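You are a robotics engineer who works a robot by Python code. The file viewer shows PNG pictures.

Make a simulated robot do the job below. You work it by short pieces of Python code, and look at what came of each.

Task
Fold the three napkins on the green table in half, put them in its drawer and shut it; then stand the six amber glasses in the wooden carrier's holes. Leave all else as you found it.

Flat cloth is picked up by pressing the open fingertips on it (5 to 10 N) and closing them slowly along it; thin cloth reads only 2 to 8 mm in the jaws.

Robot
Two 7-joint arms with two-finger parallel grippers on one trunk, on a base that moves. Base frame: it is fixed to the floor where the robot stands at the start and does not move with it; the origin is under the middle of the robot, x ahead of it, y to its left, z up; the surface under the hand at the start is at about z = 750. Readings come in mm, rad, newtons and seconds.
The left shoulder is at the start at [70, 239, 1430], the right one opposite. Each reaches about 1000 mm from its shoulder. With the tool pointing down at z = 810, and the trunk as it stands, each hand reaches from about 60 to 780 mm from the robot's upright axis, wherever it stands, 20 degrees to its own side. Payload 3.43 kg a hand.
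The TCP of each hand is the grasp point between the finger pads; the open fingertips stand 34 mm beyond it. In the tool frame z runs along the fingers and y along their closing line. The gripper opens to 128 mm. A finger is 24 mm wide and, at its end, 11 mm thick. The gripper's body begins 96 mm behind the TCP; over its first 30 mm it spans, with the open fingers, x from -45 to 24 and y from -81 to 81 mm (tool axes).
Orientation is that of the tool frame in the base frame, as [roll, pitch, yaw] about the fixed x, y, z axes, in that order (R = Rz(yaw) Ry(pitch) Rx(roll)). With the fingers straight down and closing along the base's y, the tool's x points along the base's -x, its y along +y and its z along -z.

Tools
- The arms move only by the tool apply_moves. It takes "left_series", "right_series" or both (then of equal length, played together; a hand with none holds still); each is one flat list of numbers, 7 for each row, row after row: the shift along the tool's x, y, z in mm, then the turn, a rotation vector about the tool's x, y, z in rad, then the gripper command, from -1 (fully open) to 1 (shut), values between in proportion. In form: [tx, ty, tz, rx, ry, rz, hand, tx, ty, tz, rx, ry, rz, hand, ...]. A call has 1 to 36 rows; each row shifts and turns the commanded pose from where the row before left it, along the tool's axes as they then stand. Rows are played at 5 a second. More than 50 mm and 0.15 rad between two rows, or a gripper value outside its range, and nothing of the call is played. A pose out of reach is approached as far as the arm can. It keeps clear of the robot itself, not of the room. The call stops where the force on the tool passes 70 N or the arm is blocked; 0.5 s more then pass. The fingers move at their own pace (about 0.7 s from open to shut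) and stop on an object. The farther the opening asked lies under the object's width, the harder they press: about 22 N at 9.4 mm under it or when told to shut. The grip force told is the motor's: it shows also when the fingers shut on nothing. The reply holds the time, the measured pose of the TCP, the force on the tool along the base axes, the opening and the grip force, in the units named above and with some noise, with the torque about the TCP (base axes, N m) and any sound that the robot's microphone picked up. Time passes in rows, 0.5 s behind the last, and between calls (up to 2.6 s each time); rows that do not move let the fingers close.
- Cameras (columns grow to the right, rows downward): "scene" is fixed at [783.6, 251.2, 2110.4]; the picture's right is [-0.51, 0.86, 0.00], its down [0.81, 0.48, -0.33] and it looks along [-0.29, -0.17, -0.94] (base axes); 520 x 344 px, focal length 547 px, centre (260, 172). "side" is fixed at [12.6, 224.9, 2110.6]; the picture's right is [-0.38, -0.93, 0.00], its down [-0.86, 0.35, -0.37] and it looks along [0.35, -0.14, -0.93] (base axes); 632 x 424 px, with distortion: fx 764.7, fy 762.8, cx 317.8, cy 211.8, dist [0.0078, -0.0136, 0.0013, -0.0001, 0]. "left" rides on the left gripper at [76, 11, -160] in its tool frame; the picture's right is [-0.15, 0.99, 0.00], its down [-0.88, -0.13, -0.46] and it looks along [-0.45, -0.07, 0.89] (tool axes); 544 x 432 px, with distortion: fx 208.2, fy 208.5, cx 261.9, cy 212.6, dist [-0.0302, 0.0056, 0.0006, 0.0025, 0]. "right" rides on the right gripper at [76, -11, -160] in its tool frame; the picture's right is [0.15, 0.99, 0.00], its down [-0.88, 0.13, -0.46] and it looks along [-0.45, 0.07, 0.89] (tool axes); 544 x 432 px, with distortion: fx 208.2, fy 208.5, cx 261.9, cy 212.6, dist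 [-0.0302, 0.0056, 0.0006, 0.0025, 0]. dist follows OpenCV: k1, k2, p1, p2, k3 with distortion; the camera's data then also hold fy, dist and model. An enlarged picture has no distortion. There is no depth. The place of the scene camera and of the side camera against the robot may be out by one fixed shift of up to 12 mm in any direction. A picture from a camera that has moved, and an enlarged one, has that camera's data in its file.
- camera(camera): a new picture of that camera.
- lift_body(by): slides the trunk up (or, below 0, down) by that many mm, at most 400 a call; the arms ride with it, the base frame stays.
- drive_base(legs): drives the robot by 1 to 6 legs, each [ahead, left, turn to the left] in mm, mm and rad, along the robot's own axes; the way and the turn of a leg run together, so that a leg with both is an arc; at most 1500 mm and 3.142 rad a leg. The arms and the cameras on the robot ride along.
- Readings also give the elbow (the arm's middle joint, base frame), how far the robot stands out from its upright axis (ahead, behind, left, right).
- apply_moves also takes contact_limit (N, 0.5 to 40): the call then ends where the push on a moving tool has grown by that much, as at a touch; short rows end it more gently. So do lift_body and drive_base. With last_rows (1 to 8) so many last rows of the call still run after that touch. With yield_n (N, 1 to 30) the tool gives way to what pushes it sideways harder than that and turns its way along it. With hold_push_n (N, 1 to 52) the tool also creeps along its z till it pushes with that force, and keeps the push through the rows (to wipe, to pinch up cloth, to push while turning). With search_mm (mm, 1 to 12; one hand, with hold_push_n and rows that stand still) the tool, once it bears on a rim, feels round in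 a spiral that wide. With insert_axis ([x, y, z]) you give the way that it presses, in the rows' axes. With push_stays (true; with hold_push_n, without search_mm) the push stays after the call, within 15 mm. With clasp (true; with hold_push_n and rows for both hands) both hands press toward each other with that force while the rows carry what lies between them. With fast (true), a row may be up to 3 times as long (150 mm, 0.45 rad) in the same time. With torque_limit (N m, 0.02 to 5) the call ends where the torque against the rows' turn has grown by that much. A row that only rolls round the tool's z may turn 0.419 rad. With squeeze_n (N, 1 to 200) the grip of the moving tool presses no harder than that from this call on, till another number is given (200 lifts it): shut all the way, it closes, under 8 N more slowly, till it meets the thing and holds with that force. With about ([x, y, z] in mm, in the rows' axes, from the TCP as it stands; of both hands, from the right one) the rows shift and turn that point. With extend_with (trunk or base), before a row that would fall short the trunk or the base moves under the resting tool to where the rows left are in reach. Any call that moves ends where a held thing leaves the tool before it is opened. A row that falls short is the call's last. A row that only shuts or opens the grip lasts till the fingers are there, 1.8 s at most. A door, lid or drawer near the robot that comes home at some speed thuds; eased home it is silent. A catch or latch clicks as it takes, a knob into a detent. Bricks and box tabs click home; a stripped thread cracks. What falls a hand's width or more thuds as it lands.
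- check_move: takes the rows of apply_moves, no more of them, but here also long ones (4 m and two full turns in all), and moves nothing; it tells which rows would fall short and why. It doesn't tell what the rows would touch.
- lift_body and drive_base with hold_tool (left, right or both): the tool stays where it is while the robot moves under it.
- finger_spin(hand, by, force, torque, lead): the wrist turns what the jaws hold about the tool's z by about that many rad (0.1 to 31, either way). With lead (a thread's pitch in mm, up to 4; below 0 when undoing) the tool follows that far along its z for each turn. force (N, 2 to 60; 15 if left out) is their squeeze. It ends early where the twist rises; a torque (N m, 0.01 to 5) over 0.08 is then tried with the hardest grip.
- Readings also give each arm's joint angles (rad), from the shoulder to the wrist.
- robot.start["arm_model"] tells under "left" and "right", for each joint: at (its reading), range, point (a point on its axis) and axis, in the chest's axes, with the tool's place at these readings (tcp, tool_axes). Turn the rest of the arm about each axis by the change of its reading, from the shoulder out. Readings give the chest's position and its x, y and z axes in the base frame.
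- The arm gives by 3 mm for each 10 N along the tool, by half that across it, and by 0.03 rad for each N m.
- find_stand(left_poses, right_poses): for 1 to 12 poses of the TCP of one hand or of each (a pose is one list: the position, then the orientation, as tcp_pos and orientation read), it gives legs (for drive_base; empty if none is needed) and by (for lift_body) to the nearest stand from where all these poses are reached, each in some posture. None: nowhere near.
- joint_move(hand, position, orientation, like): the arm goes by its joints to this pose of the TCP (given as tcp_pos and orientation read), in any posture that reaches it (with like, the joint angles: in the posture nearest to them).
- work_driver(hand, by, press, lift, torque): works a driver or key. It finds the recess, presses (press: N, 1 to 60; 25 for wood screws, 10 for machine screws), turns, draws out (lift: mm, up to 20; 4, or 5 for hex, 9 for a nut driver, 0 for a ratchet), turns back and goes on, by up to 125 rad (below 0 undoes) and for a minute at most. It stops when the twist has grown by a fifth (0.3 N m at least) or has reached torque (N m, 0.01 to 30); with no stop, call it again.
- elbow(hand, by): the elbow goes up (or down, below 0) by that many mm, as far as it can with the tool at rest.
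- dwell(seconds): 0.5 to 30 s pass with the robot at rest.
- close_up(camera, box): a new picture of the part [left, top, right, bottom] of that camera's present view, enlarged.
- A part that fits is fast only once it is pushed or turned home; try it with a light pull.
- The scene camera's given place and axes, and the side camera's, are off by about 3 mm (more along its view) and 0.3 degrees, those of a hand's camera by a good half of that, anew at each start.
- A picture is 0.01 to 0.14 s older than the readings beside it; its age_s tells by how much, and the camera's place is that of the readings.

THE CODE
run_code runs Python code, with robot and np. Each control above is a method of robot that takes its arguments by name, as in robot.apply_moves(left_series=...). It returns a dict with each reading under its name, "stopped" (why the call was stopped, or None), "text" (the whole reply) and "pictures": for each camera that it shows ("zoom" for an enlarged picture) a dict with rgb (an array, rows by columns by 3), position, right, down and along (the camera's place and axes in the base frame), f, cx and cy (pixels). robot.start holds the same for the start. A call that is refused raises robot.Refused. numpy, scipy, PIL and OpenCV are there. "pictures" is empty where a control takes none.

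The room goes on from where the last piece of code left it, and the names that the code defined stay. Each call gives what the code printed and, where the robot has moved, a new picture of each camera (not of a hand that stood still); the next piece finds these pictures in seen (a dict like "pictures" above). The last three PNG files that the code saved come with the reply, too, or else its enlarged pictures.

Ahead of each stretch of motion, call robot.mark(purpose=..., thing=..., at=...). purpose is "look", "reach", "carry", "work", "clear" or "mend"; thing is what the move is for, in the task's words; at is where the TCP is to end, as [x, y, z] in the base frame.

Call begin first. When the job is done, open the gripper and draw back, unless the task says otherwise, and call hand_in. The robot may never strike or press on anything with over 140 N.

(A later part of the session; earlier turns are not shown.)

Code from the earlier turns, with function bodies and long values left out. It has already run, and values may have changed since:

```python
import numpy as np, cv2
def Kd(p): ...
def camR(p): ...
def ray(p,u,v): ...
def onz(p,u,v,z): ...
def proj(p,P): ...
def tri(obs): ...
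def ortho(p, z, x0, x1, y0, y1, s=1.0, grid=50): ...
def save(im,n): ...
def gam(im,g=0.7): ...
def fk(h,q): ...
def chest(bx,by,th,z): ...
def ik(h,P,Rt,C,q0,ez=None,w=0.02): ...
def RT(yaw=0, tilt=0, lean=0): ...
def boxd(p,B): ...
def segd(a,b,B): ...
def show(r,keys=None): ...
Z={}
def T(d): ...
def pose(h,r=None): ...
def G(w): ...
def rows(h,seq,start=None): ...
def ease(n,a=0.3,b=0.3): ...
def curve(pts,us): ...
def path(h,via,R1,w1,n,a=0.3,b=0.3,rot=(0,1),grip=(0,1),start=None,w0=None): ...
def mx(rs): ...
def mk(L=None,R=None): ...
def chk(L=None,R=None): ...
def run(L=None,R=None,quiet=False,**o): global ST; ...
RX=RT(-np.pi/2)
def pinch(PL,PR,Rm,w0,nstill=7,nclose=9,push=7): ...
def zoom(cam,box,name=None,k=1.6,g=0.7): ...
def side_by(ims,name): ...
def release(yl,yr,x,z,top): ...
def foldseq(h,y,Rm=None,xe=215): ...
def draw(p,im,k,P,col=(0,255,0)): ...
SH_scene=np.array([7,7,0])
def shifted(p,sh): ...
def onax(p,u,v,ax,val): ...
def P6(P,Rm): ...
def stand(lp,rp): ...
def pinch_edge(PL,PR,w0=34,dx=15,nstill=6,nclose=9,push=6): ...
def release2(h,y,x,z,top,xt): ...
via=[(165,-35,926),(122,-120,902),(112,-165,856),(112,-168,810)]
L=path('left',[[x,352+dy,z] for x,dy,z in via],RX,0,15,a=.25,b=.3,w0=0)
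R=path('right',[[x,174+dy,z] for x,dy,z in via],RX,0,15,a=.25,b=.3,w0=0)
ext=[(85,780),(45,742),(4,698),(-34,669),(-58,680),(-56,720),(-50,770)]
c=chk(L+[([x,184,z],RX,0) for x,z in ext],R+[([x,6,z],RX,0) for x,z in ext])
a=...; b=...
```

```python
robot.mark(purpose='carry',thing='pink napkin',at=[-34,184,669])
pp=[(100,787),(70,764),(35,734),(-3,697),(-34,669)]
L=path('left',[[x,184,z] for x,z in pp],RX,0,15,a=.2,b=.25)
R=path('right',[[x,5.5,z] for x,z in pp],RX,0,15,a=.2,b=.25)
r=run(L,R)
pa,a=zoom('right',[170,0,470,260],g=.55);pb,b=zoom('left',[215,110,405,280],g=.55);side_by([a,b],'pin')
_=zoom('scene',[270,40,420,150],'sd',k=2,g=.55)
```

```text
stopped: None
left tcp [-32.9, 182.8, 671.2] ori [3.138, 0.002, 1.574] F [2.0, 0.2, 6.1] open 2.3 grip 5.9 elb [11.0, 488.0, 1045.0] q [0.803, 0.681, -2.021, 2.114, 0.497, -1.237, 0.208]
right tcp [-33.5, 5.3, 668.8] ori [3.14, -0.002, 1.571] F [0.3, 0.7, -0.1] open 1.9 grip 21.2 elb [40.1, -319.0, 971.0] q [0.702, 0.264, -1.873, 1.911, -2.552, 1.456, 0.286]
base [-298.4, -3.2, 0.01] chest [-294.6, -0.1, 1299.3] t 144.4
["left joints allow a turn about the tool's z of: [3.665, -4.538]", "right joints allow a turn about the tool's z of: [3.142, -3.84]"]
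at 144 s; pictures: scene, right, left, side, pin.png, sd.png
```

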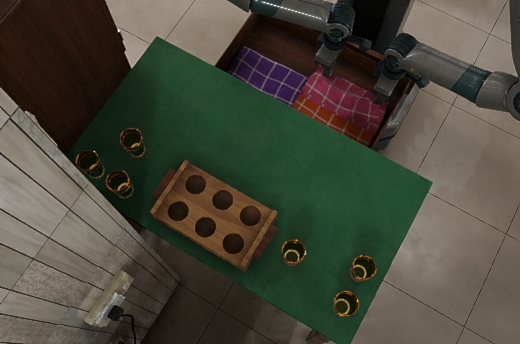

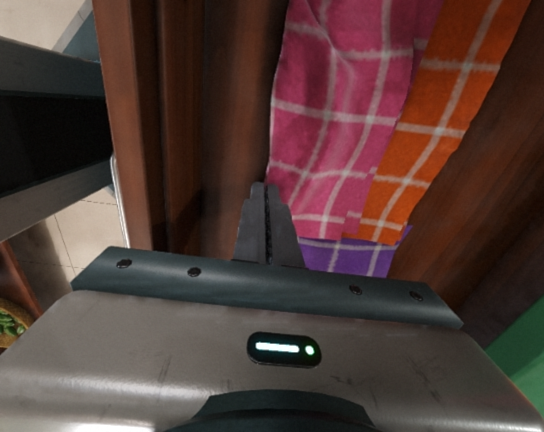

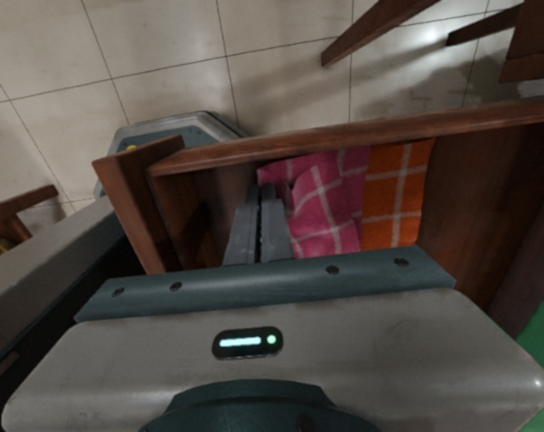

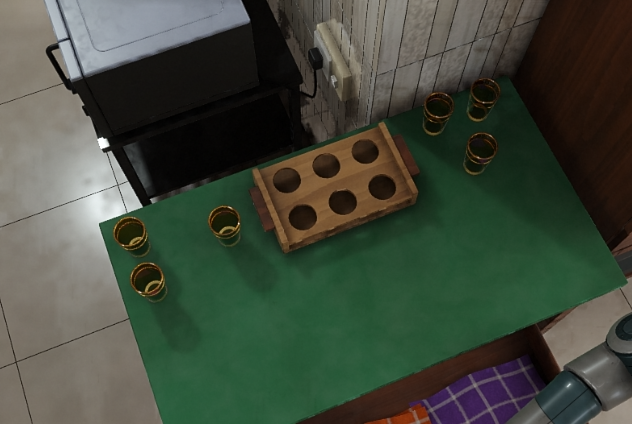

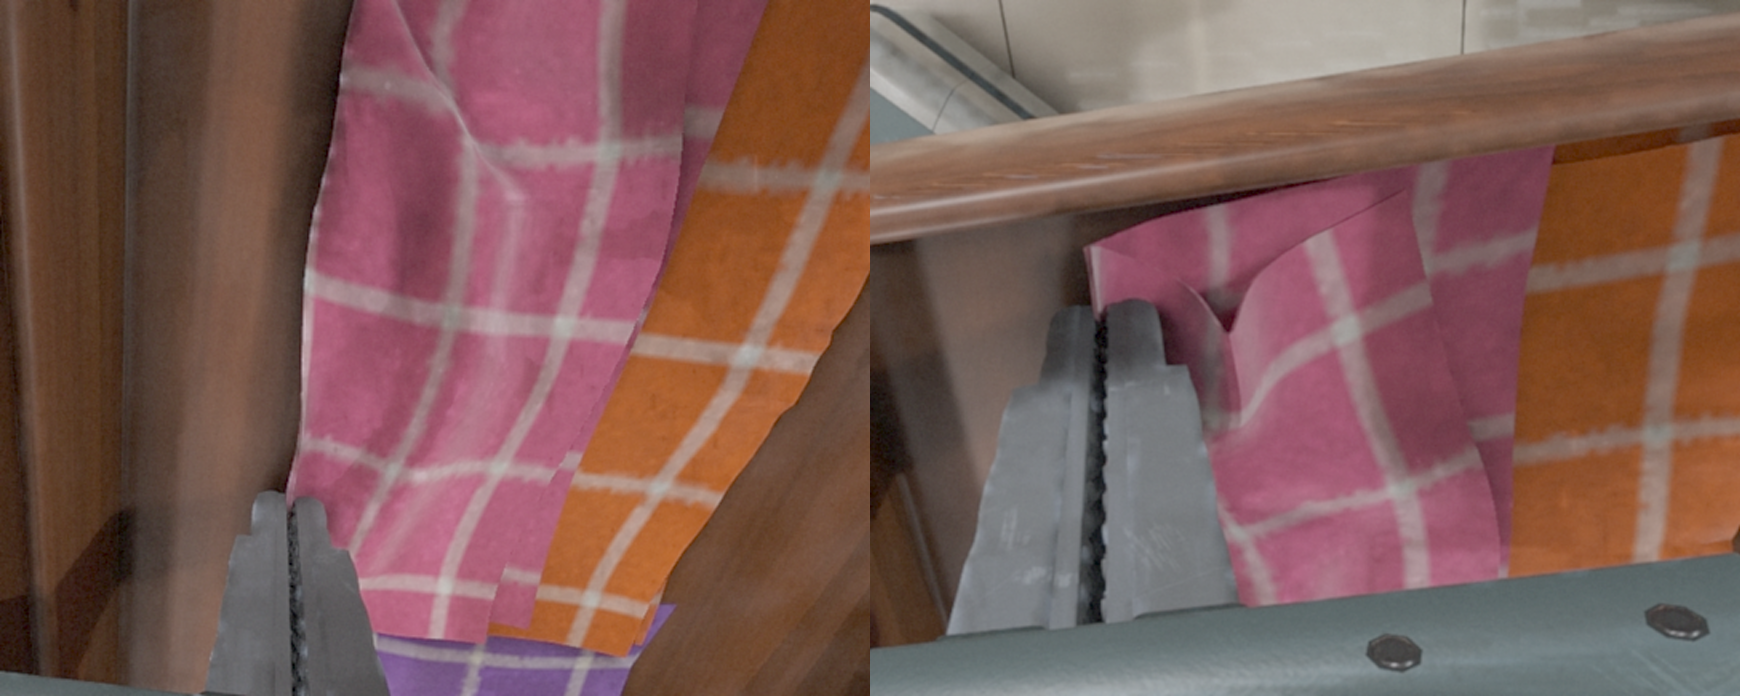

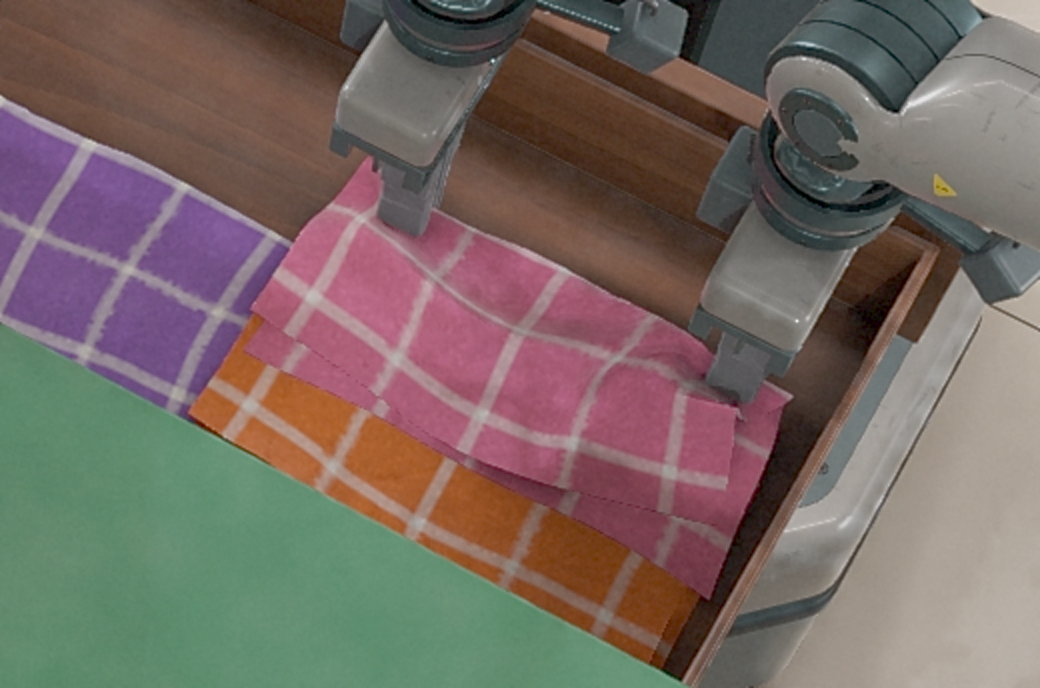

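```python
robot.mark(purpose='clear',thing='pink napkin',at=[-35,183,720])
L=[([-33,183,673],RX,14),([-33,183,674],RX,28),([-32,183,676],RX,36),([-32,183,684],RX,36),([-33,183,700],RX,36),([-33,183,720],RX,36)]
R=[([-40,5.5,669],RX,14),([-46,5.5,670],RX,26),([-51,5.5,672],RX,26),([-56,5.5,677],RX,26),([-56,5.5,695],RX,26),([-52,5.5,720],RX,26)]
r=run(L,R)
pa,a=zoom('right',[170,0,470,260],g=.55);pb,b=zoom('left',[215,110,405,280],g=.55);side_by([a,b],'pin')
_=zoom('scene',[270,40,420,150],'sd',k=2,g=.55)
```

```text
stopped: None
left tcp [-33.8, 183.6, 717.8] ori [-3.14, -0.004, 1.574] F [0.0, 0.7, -0.4] open 36.5 grip 0.1 elb [18.0, 498.0, 1062.0] q [0.852, 0.71, -1.998, 2.243, 0.548, -1.335, 0.223]
right tcp [-52.1, 6.1, 719.2] ori [3.142, 0.0, 1.571] F [-0.5, -0.2, -0.8] open 25.5 grip 0.1 elb [46.0, -317.0, 976.0] q [0.717, 0.26, -1.85, 2.065, -2.527, 1.592, 0.358]
base [-298.4, -3.2, 0.01] chest [-294.4, 0.1, 1299.1] t 146.9
["left joints allow a turn about the tool's z of: [3.665, -4.538]", "right joints allow a turn about the tool's z of: [3.142, -4.014]"]
at 147 s; pictures: scene, right, left, side, pin.png, sd.png
```

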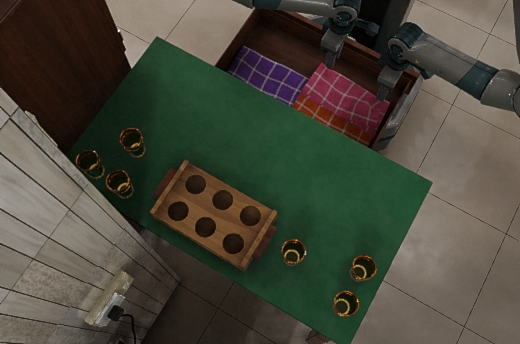

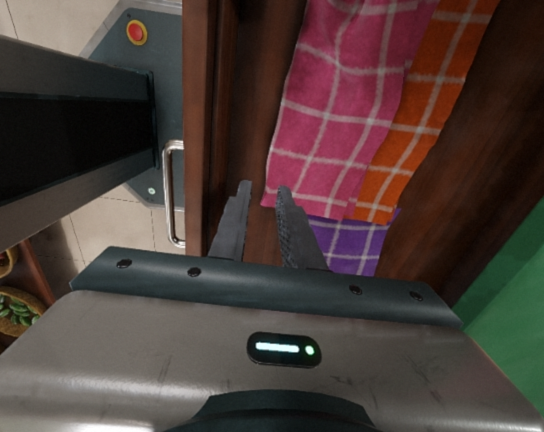

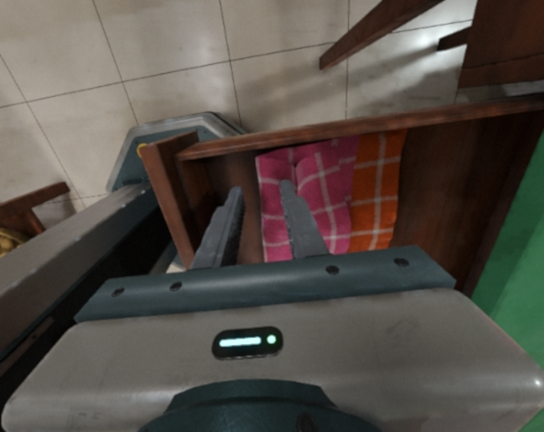

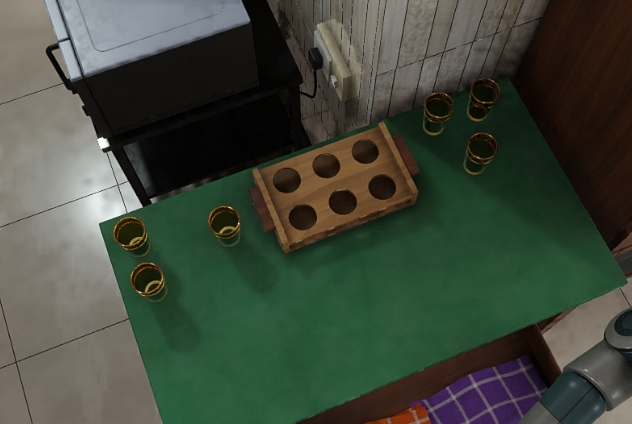

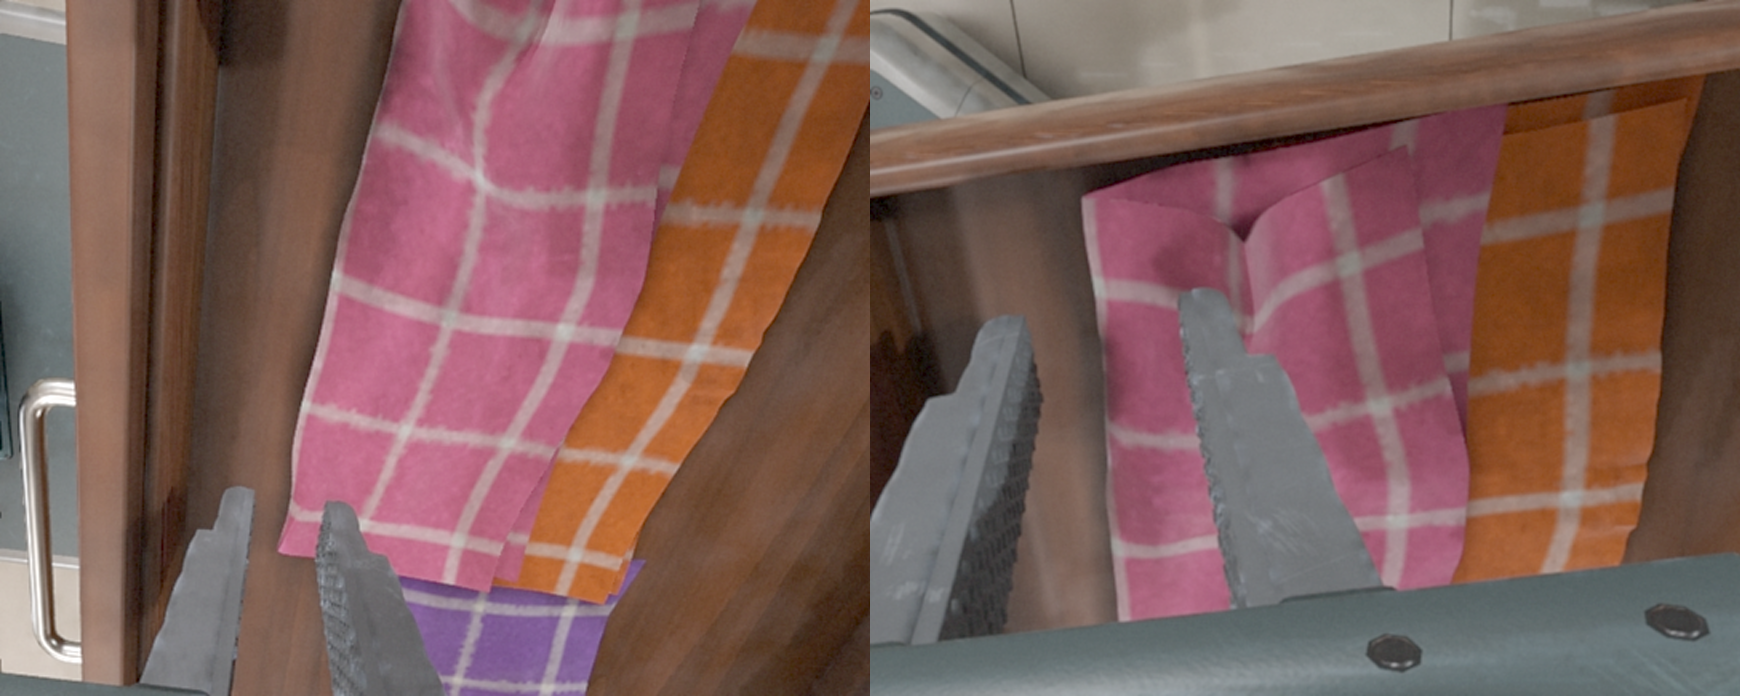

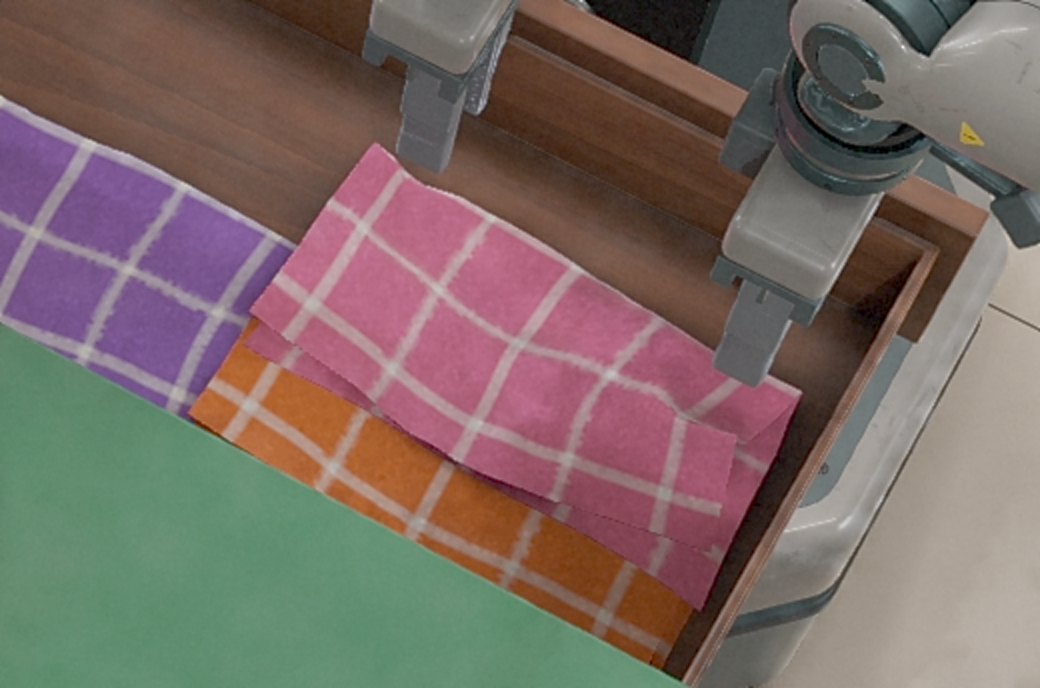

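```python
pb,b=zoom('left',[245,115,395,235],k=1.7,g=.5);psn,a=zoom('scene',[345,85,400,145],k=1.7,g=.5);side_by([b,a],'pin');print(b.shape)
pb0,_=zoom('left',[215,110,405,280]);ps0,_=zoom('scene',[270,40,420,150]);ps0=shifted(ps0,SH_scene)
for nm,l,sc in [('peak',(1245,240),(737,435)),('topcorner',(1407,150),(712,548)),('crease',(1083,197),(801,393)),('cross',(1350,265),(664,495)),('cross2',(1382,405),(566,461)),('lowcorner',(1508,105),(703,610))]:
    X,e=tri([(pb0,(l[0]-870)/1.6,l[1]/1.6),(ps0,sc[0]/2,sc[1]/2)]);print(nm,X.round(1),np.round(e,1))
```

```text
(740, 925, 3)
peak [  5.3 197.2 659.8] [1.3 1.3]
topcorner [ 53.1 211.5 640.2] [2.4 2.4]
crease [-35.5 212.6 649.7] [1.7 1.7]
cross [ 38.3 179.9 636.9] [2.2 2.2]
cross2 [ 47.3 132.8 638.7] [1.5 1.5]
lowcorner [ 81.3 220.4 636.1] [4.1 4.1]
at 147 s; pictures: pin.png
```

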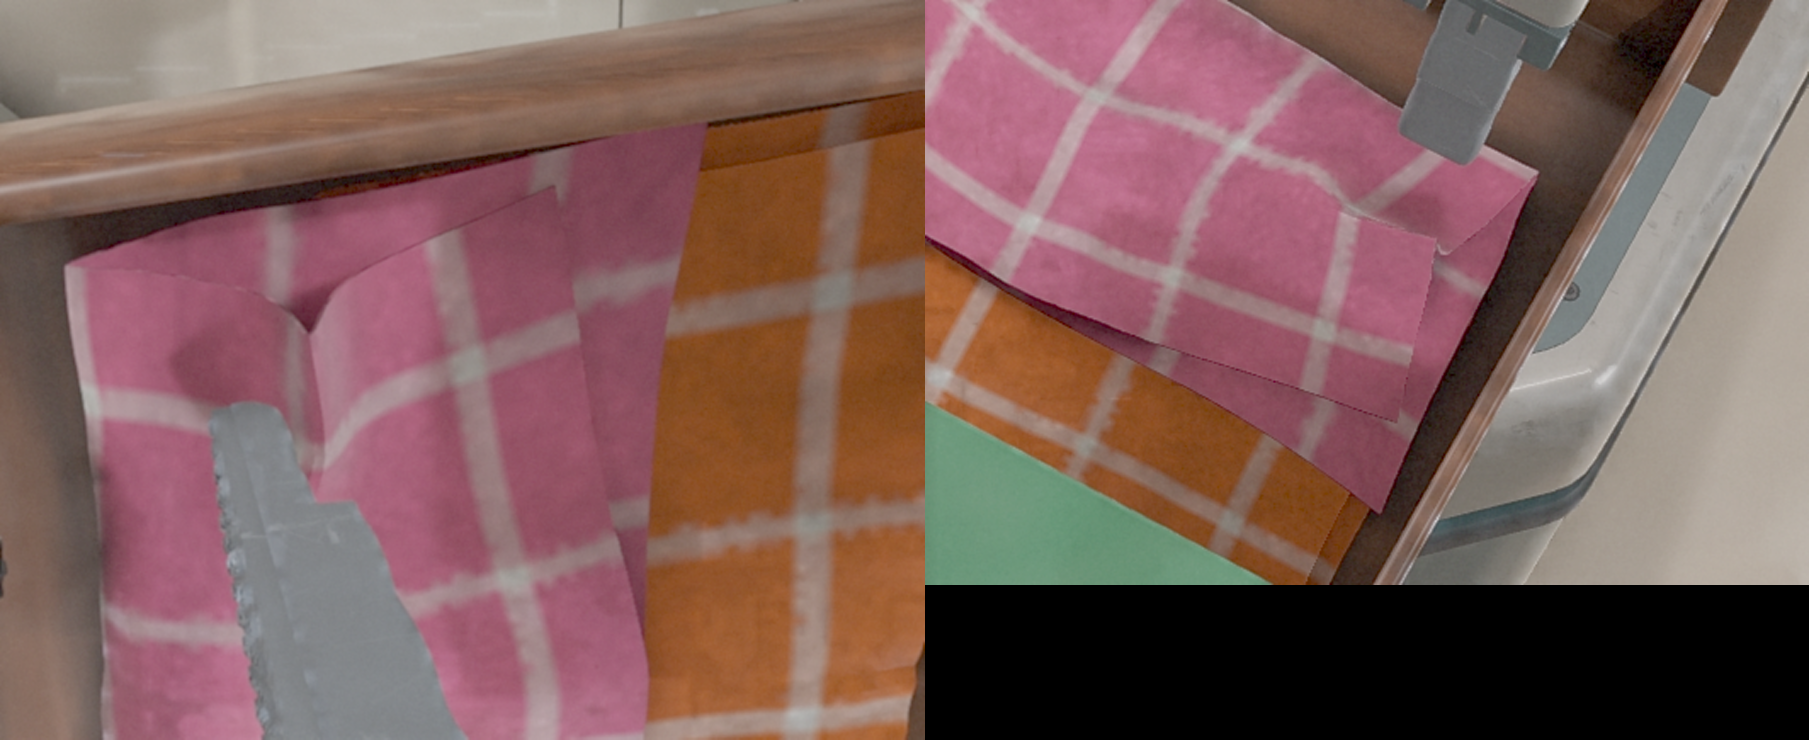

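```python
robot.mark(purpose='mend',thing='pink napkin',at=[1,190,666])
Rm1=RT(-np.pi/2,0.04)
L=path('left',[[-6,189,712],[0.5,190,700],[0.5,190,678]],Rm1,43,6,grip=(0,.5))
r=run(L,quiet=True);print(r['stopped'],r['left_wrist_force'],r['left_wrist_torque'])
P=np.array([0.5,190,676.])
r=run([(P,Rm1,43)]*7,hold_push_n=5);print(r['left_wrist_torque'])
pb,b=zoom('left',[215,110,405,280],g=.55);_,a=zoom('scene',[340,80,405,150],k=1.6,g=.5);side_by([b,a],'pin')
```

```text
None [0.3, 0.1, 1.0] [0.0, 0.06, 0.0]
stopped: None
left tcp [0.7, 189.8, 668.3] ori [3.105, 0.0, 1.566] F [0.7, 0.5, 1.3] open 43.3 grip 0.0 elb [18.0, 491.0, 1055.0] q [0.836, 0.691, -2.007, 2.072, 0.515, -1.203, 0.161]
right tcp [-52.0, 6.3, 719.5] ori [3.142, 0.0, 1.571] F [-0.6, -0.4, -0.8] open 25.5 grip 0.1 elb [46.0, -317.0, 975.0] q [0.719, 0.258, -1.85, 2.066, -2.525, 1.595, 0.36]
base [-298.4, -3.2, 0.01] chest [-294.3, 0.1, 1298.4] t 150.6
["left joints allow a turn about the tool's z of: [3.665, -4.538]"]
[-0.07, 0.18, 0.01]
at 151 s; pictures: scene, left, side, pin.png
```

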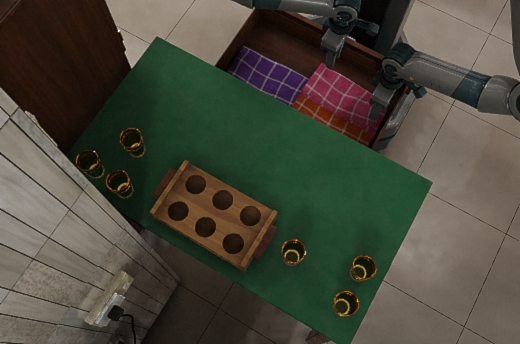

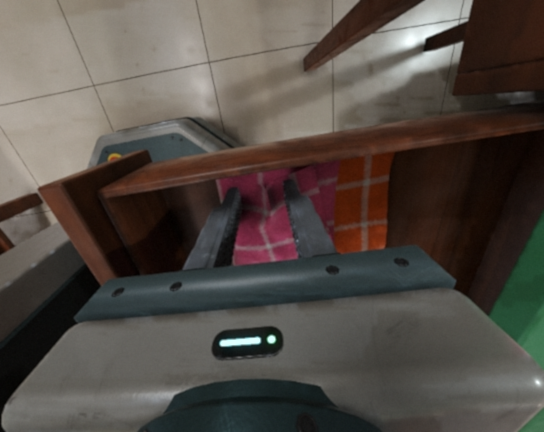

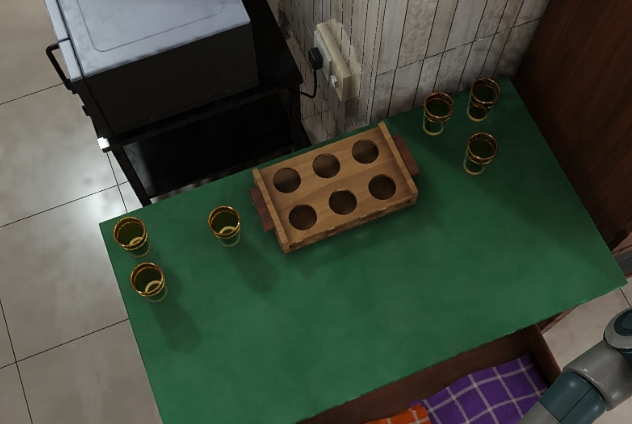

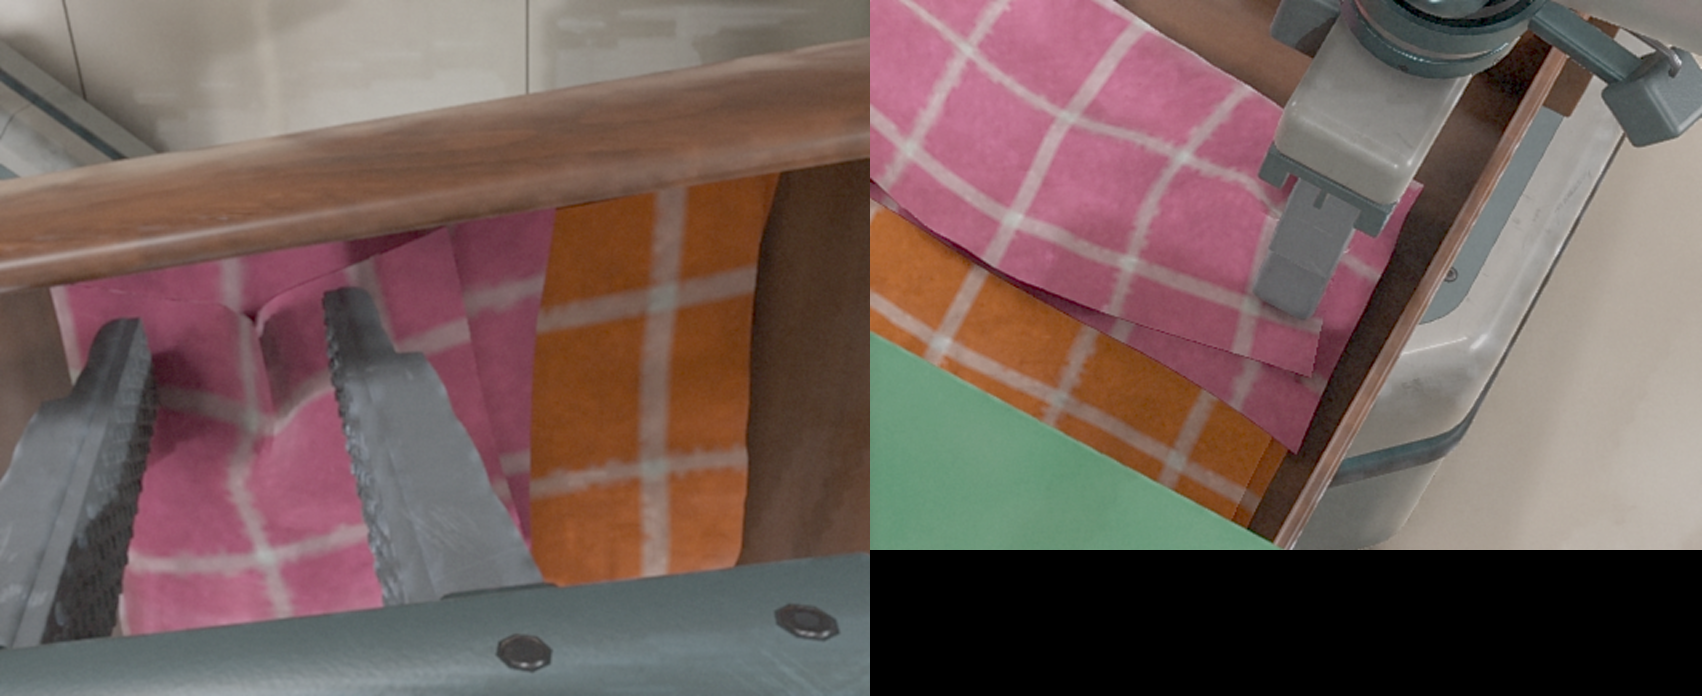

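```python
robot.mark(purpose='mend',thing='pink napkin',at=[14,190,666])
p,_=pose('left');P=np.array([0.5,190,p[2]-1.5])
seq=[(P,Rm1,43)]*6
for i in range(8):
    f=(i+1)/8;seq.append((P+[13.5*f,0,0],RT(-np.pi/2,0.04-0.012*f),43+27*f))
seq+=[seq[-1]]*2
r=run(seq,hold_push_n=5);print(r['left_wrist_torque'])
pb,b=zoom('left',[215,110,405,280],g=.55);_,a=zoom('scene',[340,80,405,150],k=1.6,g=.5);side_by([b,a],'pin')
```

```text
stopped: None
left tcp [13.8, 190.0, 668.0] ori [3.115, 0.002, 1.571] F [-1.4, 0.3, 5.6] open 70.3 grip 0.1 elb [23.0, 490.0, 1059.0] q [0.857, 0.688, -1.997, 2.044, 0.562, -1.18, 0.131]
right tcp [-52.2, 6.2, 719.6] ori [3.142, 0.0, 1.571] F [-0.5, -0.3, -0.4] open 25.5 grip 0.0 elb [46.0, -317.0, 975.0] q [0.719, 0.258, -1.85, 2.066, -2.525, 1.593, 0.36]
base [-298.4, -3.2, 0.01] chest [-294.7, -0.1, 1298.4] t 154.2
["left joints allow a turn about the tool's z of: [3.665, -4.538]"]
[-0.06, 0.17, 0.02]
at 154 s; pictures: scene, left, side, pin.png
```

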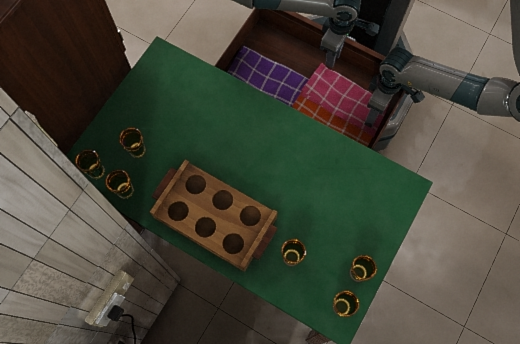

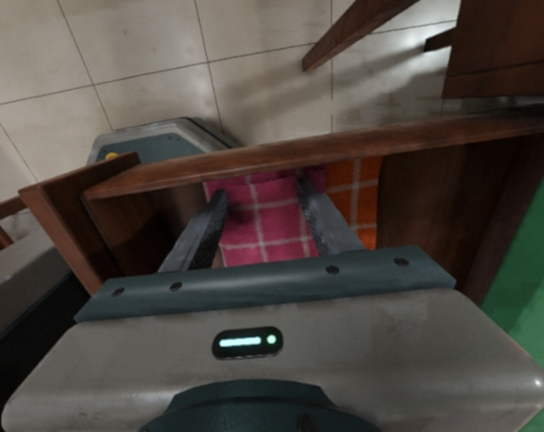

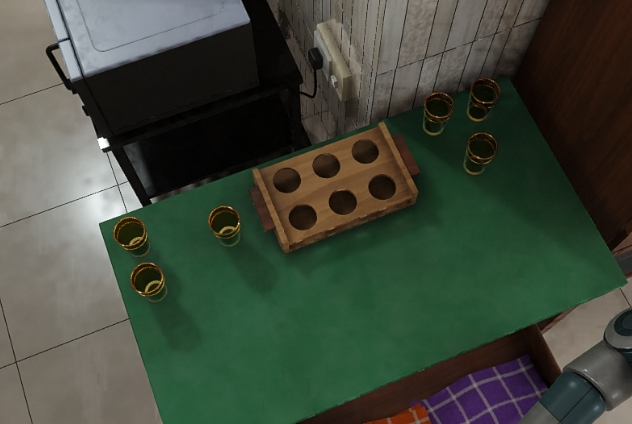

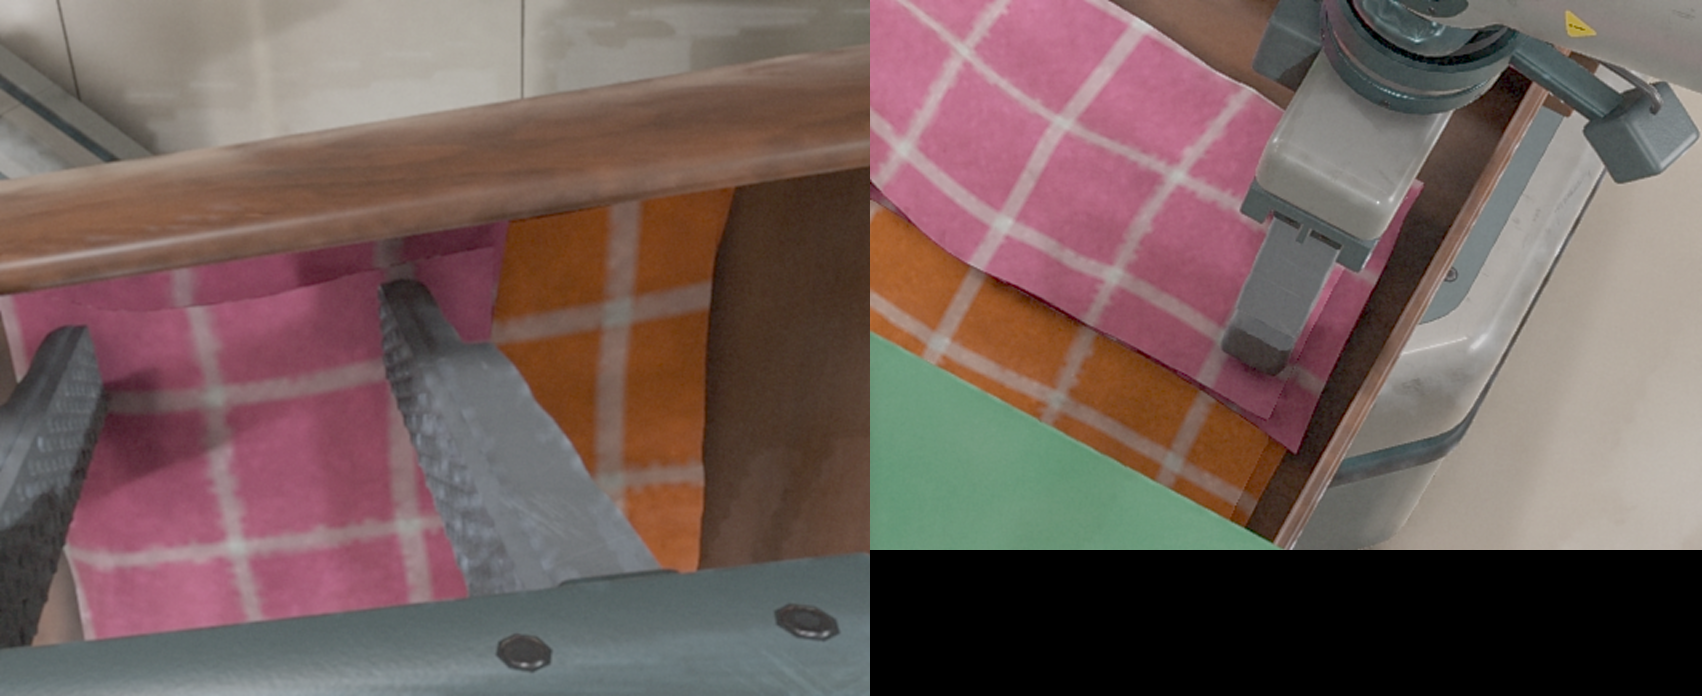

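```python
robot.mark(purpose='clear',thing='pink napkin',at=[14,190,705])
p,R_=pose('left')
r=run([(p+[0,0,8],R_,70),(p+[0,0,22],R_,70)],quiet=True);print(r['stopped'])
RH2=RT(-np.pi/2,0.26);z2=RH2[:,2]
BAR2=np.array([-153,-19,668.3]);TG2=BAR2-17*z2
robot.mark(purpose='reach',thing='drawer handle',at=list(TG2))
L=path('left',[[18,192,770],[70,235,860],[130,270,900]],RT(-np.pi/2),90,12,a=.15)
R=path('right',[[-62,3,768],[-120,-10,790],TG2-88*z2,TG2-62*z2],RH2,25,12,a=.2,rot=(.1,.8))
RH3=RT(-np.pi/2,0.44)
c=chk(L+[L[-1]]*3,R+[(TG2,RH2,25),(np.array([0,-19,668.3])-17*RH3[:,2],RH3,0),(np.array([146,-19,668.3])-17*RH3[:,2],RH3,0)])
if 'every row' in c['text']:
    r=run(L,R)
    pa,a=zoom('right',[170,90,380,280],g=.55);draw(pa,a,1.6,[BAR2+[0,45,0],BAR2-[0,45,0]])
    _,b=zoom('scene',[215,25,405,160],k=1.7,g=.55);side_by([a,b],'sd')
```

```text
None
{'left_series': (np.float64(29.7), np.float64(0.003), 15), 'right_series': (np.float64(150.1), np.float64(0.18), 15)}
every row is in reach
stopped: None
left tcp [129.5, 269.7, 900.2] ori [3.142, 0.003, 1.569] F [0.1, 0.2, -0.2] open 90.1 grip 0.0 elb [26.0, 577.0, 1232.0] q [1.353, 0.972, -1.827, 2.267, 1.185, -1.323, -0.222]
right tcp [-173.1, -18.8, 745.0] ori [2.885, 0.004, 1.571] F [-0.1, -0.2, 0.1] open 25.5 grip 0.0 elb [56.0, -191.0, 978.0] q [0.778, -0.058, -2.416, 2.265, -2.744, 1.873, 1.063]
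base [-298.4, -3.2, 0.01] chest [-294.2, 1.1, 1298.1] t 157.9
["left joints allow a turn about the tool's z of: [2.967, -3.316]", "right joints allow a turn about the tool's z of: [2.094, -4.189]"]
at 158 s; pictures: scene, right, left, side, sd.png
```

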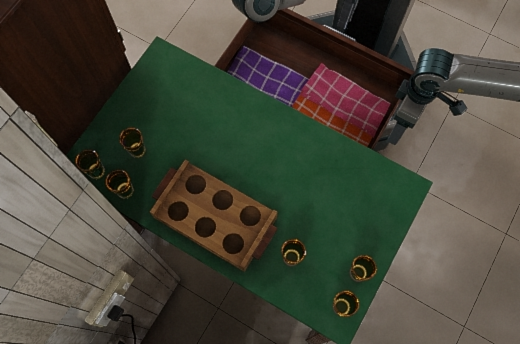

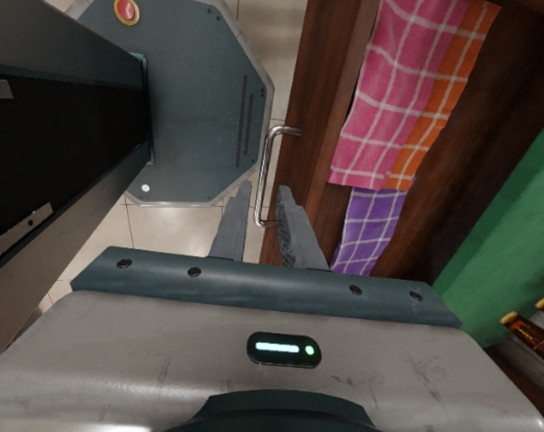

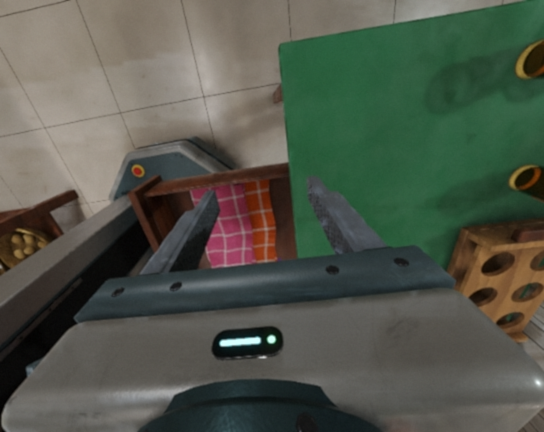

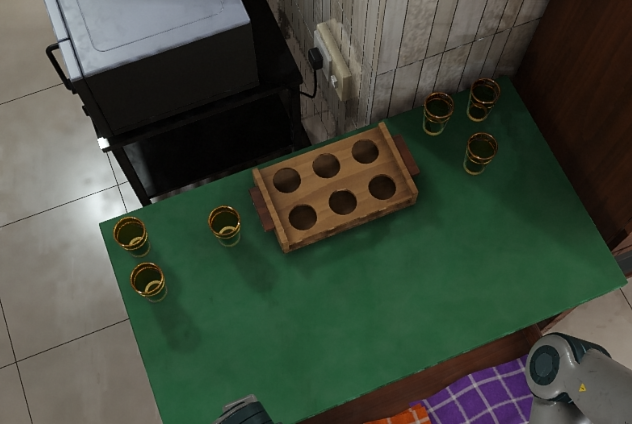

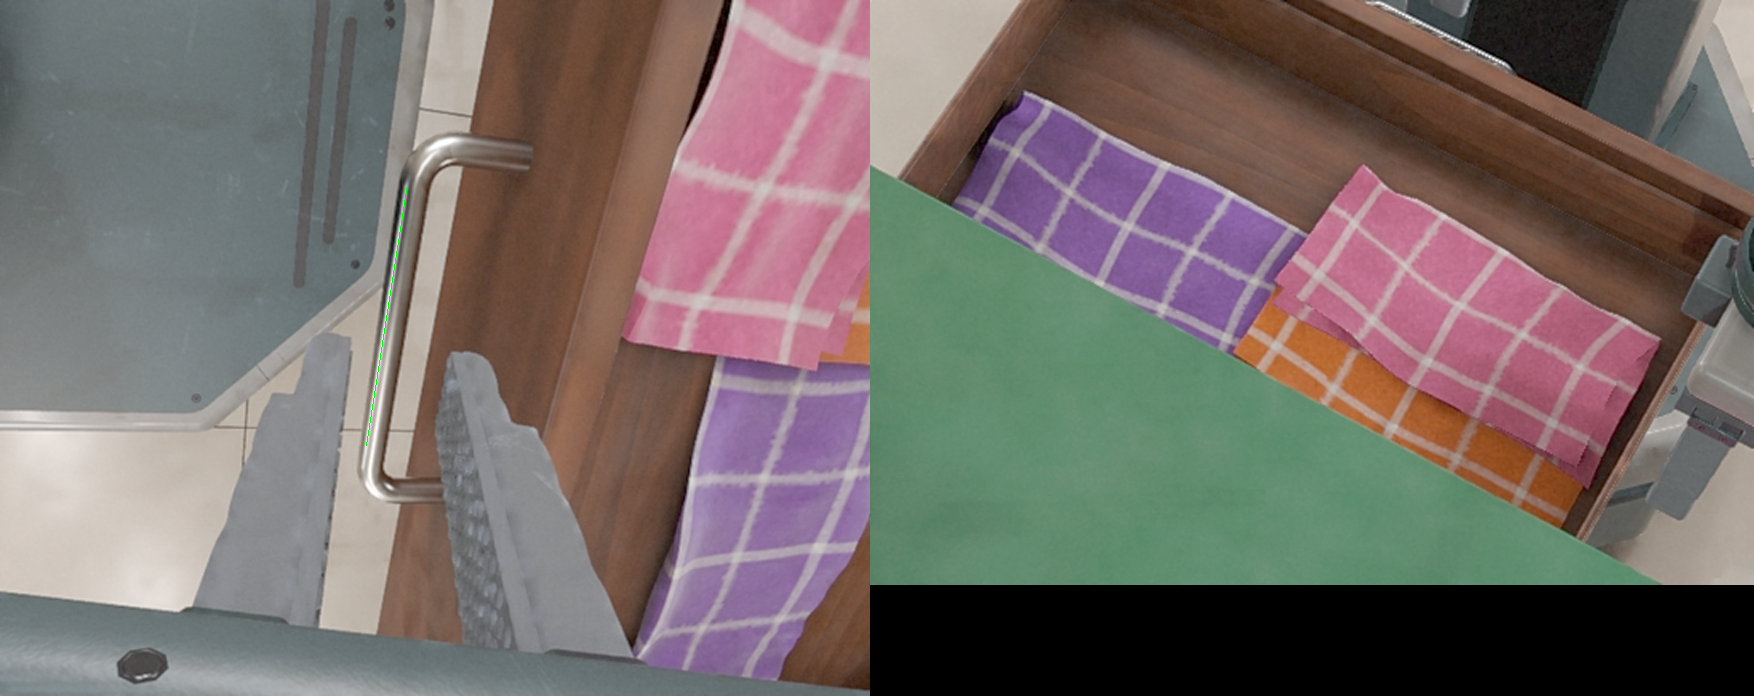

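```python
BAR2=np.array([-152,-19,668.3]);TG2=BAR2-17*z2
robot.mark(purpose='reach',thing='drawer handle',at=list(TG2))
r=run(None,path('right',[TG2],RH2,25,5)+[(TG2,RH2,0)])
if r['stopped'] is None and 5<r['right_opening']<14 and np.linalg.norm(r['right_wrist_force'])<15:
    robot.mark(purpose='work',thing='drawer',at=list(np.array([145,-19,668.3])-17*RH3[:,2]))
    R=[]
    for u in ease(18,.3,.25):
        Rm=RT(-np.pi/2,0.26+0.18*u);R.append((np.array([-152+282*u,-19,668.3])-17*Rm[:,2],Rm,0))
    r=run(None,R);print(r['right_wrist_torque'])
    p,R_=pose('right');print('bar',p+17*R_[:,2])
```

```text
stopped: None
left tcp [129.3, 269.6, 900.1] ori [3.142, 0.002, 1.569] F [0.2, 0.0, 0.1] open 90.1 grip 0.0 elb [26.0, 577.0, 1232.0] q [1.351, 0.972, -1.827, 2.267, 1.183, -1.323, -0.22]
right tcp [-157.0, -18.7, 683.7] ori [2.882, 0.002, 1.576] F [-2.5, 0.6, -0.1] open 9.9 grip 22.0 elb [54.0, -208.0, 974.0] q [0.771, -0.021, -2.461, 2.1, -2.81, 1.696, 1.007]
base [-298.4, -3.2, 0.01] chest [-294.3, 1.0, 1298.0] t 159.7
["right joints allow a turn about the tool's z of: [2.094, -4.014]"]
stopped: None
left tcp [129.1, 269.6, 900.4] ori [3.142, 0.002, 1.569] F [-0.1, 0.2, 0.2] open 90.1 grip 0.0 elb [26.0, 578.0, 1232.0] q [1.351, 0.972, -1.827, 2.269, 1.182, -1.323, -0.22]
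right tcp [116.6, -19.0, 683.6] ori [2.717, -0.007, 1.581] F [-13.6, 3.5, -3.7] open 9.9 grip 21.6 elb [148.0, -271.0, 1089.0] q [1.11, 0.138, -2.32, 1.859, -2.73, 1.293, 0.709]
base [-298.4, -3.2, 0.01] chest [-294.4, 0.9, 1298.5] t 163.8
["right joints allow a turn about the tool's z of: [2.618, -4.014]"]
[-0.02, 0.32, 0.38]
bar [123.60167291 -18.82011639 668.10986707]
at 164 s; pictures: scene, right, side
```

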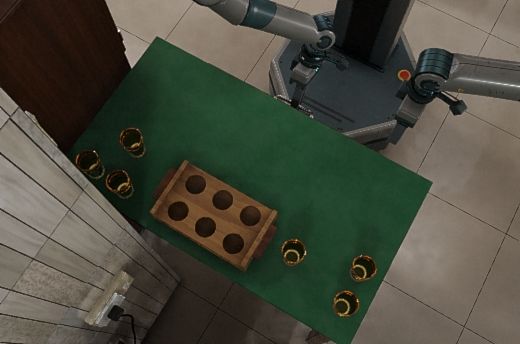

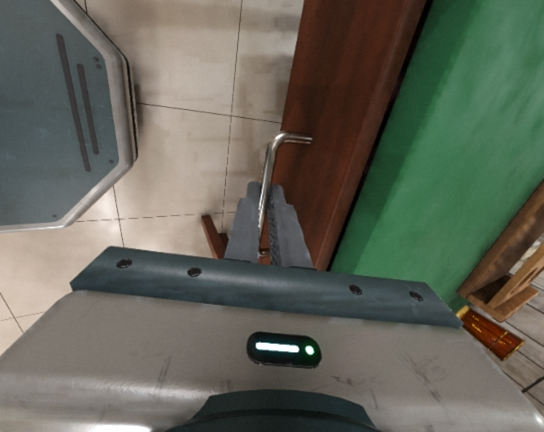

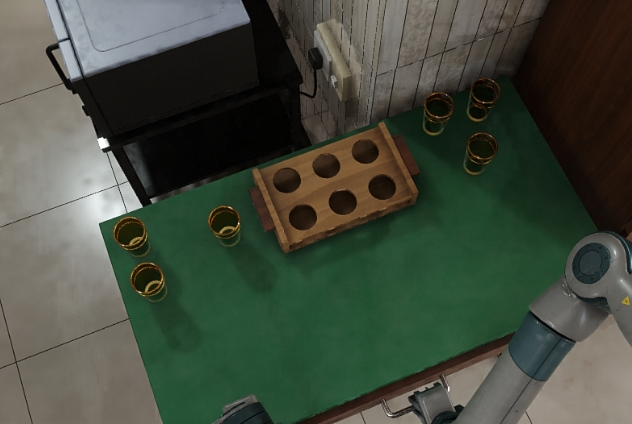

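```python
p,R_=pose('right')
r=run(None,[(p+[4*(i+1),0,0],R_,0) for i in range(7)],contact_limit=10)
p,R_=pose('right');print('bar',p+17*R_[:,2])
```

```text
stopped: stopped in row 7 (right hand): the force on the tool changed by as much as was asked; the commanded pose now lies on the row's line, as far along as the tool got
left tcp [130.3, 269.0, 900.2] ori [3.142, 0.002, 1.569] F [0.5, -0.3, 0.6] open 90.1 grip 0.1 elb [27.0, 577.0, 1233.0] q [1.351, 0.972, -1.827, 2.269, 1.182, -1.323, -0.218]
right tcp [136.9, -18.9, 683.8] ori [2.73, -0.005, 1.581] F [-4.3, 1.0, 1.7] open 9.9 grip 22.2 elb [151.0, -275.0, 1096.0] q [1.126, 0.147, -2.3, 1.824, -2.695, 1.246, 0.66]
base [-298.0, -3.2, 0.01] chest [-292.9, 0.7, 1298.7] t 166.0
["right joints allow a turn about the tool's z of: [2.793, -3.84]", 'heard: thud', "stopped in row 7 (right hand): the force on the tool changed by as much as was asked; the commanded pose now lies on the row's line, as far along as the tool got"]
bar [143.70003221 -18.75270735 668.21995293]
at 166 s; pictures: scene, right, side
```

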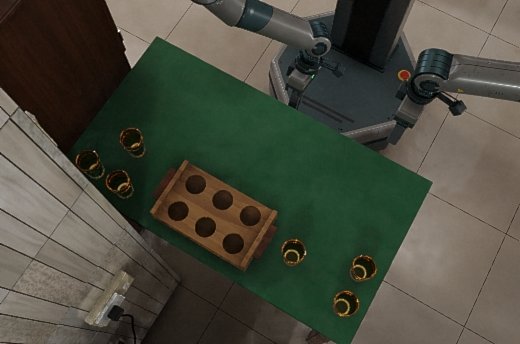

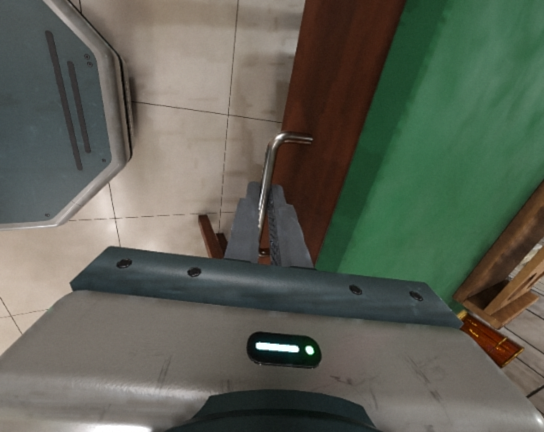

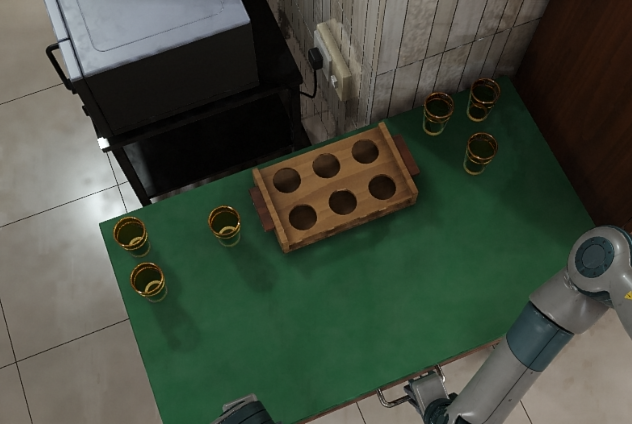

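```python
pn=robot.close_up(camera='side',box=[300,300,560,424])['pictures']['zoom']
a=gam(Z['hs']['rgb'])[240:400,150:400];b=gam(pn['rgb'])[240:400,150:400]
save(cv2.resize(np.hstack([a,b]),None,fx=3,fy=3,interpolation=cv2.INTER_CUBIC),'cmp.png')
ZZ={}
for n,b in {'L':[100,190,260,310],'C':[240,115,425,255],'R':[405,65,520,185]}.items():
    ZZ['side'+n]=robot.close_up(camera='side',box=b)['pictures']['zoom']
for n,b in {'L':[270,230,390,325],'C':[145,155,285,275],'R':[65,120,160,205]}.items():
    ZZ['scene'+n]=robot.close_up(camera='scene',box=b)['pictures']['zoom']
for n in 'LR':
    a=cv2.resize(gam(ZZ['side'+n]['rgb']),None,fx=1.5,fy=1.5,interpolation=cv2.INTER_CUBIC);b=cv2.resize(gam(ZZ['scene'+n]['rgb']),None,fx=1.5,fy=1.5,interpolation=cv2.INTER_CUBIC)
    side_by([a,b],'z'+n)
```

```text
at 166 s; pictures: cmp.png, zL.png, zR.png
```

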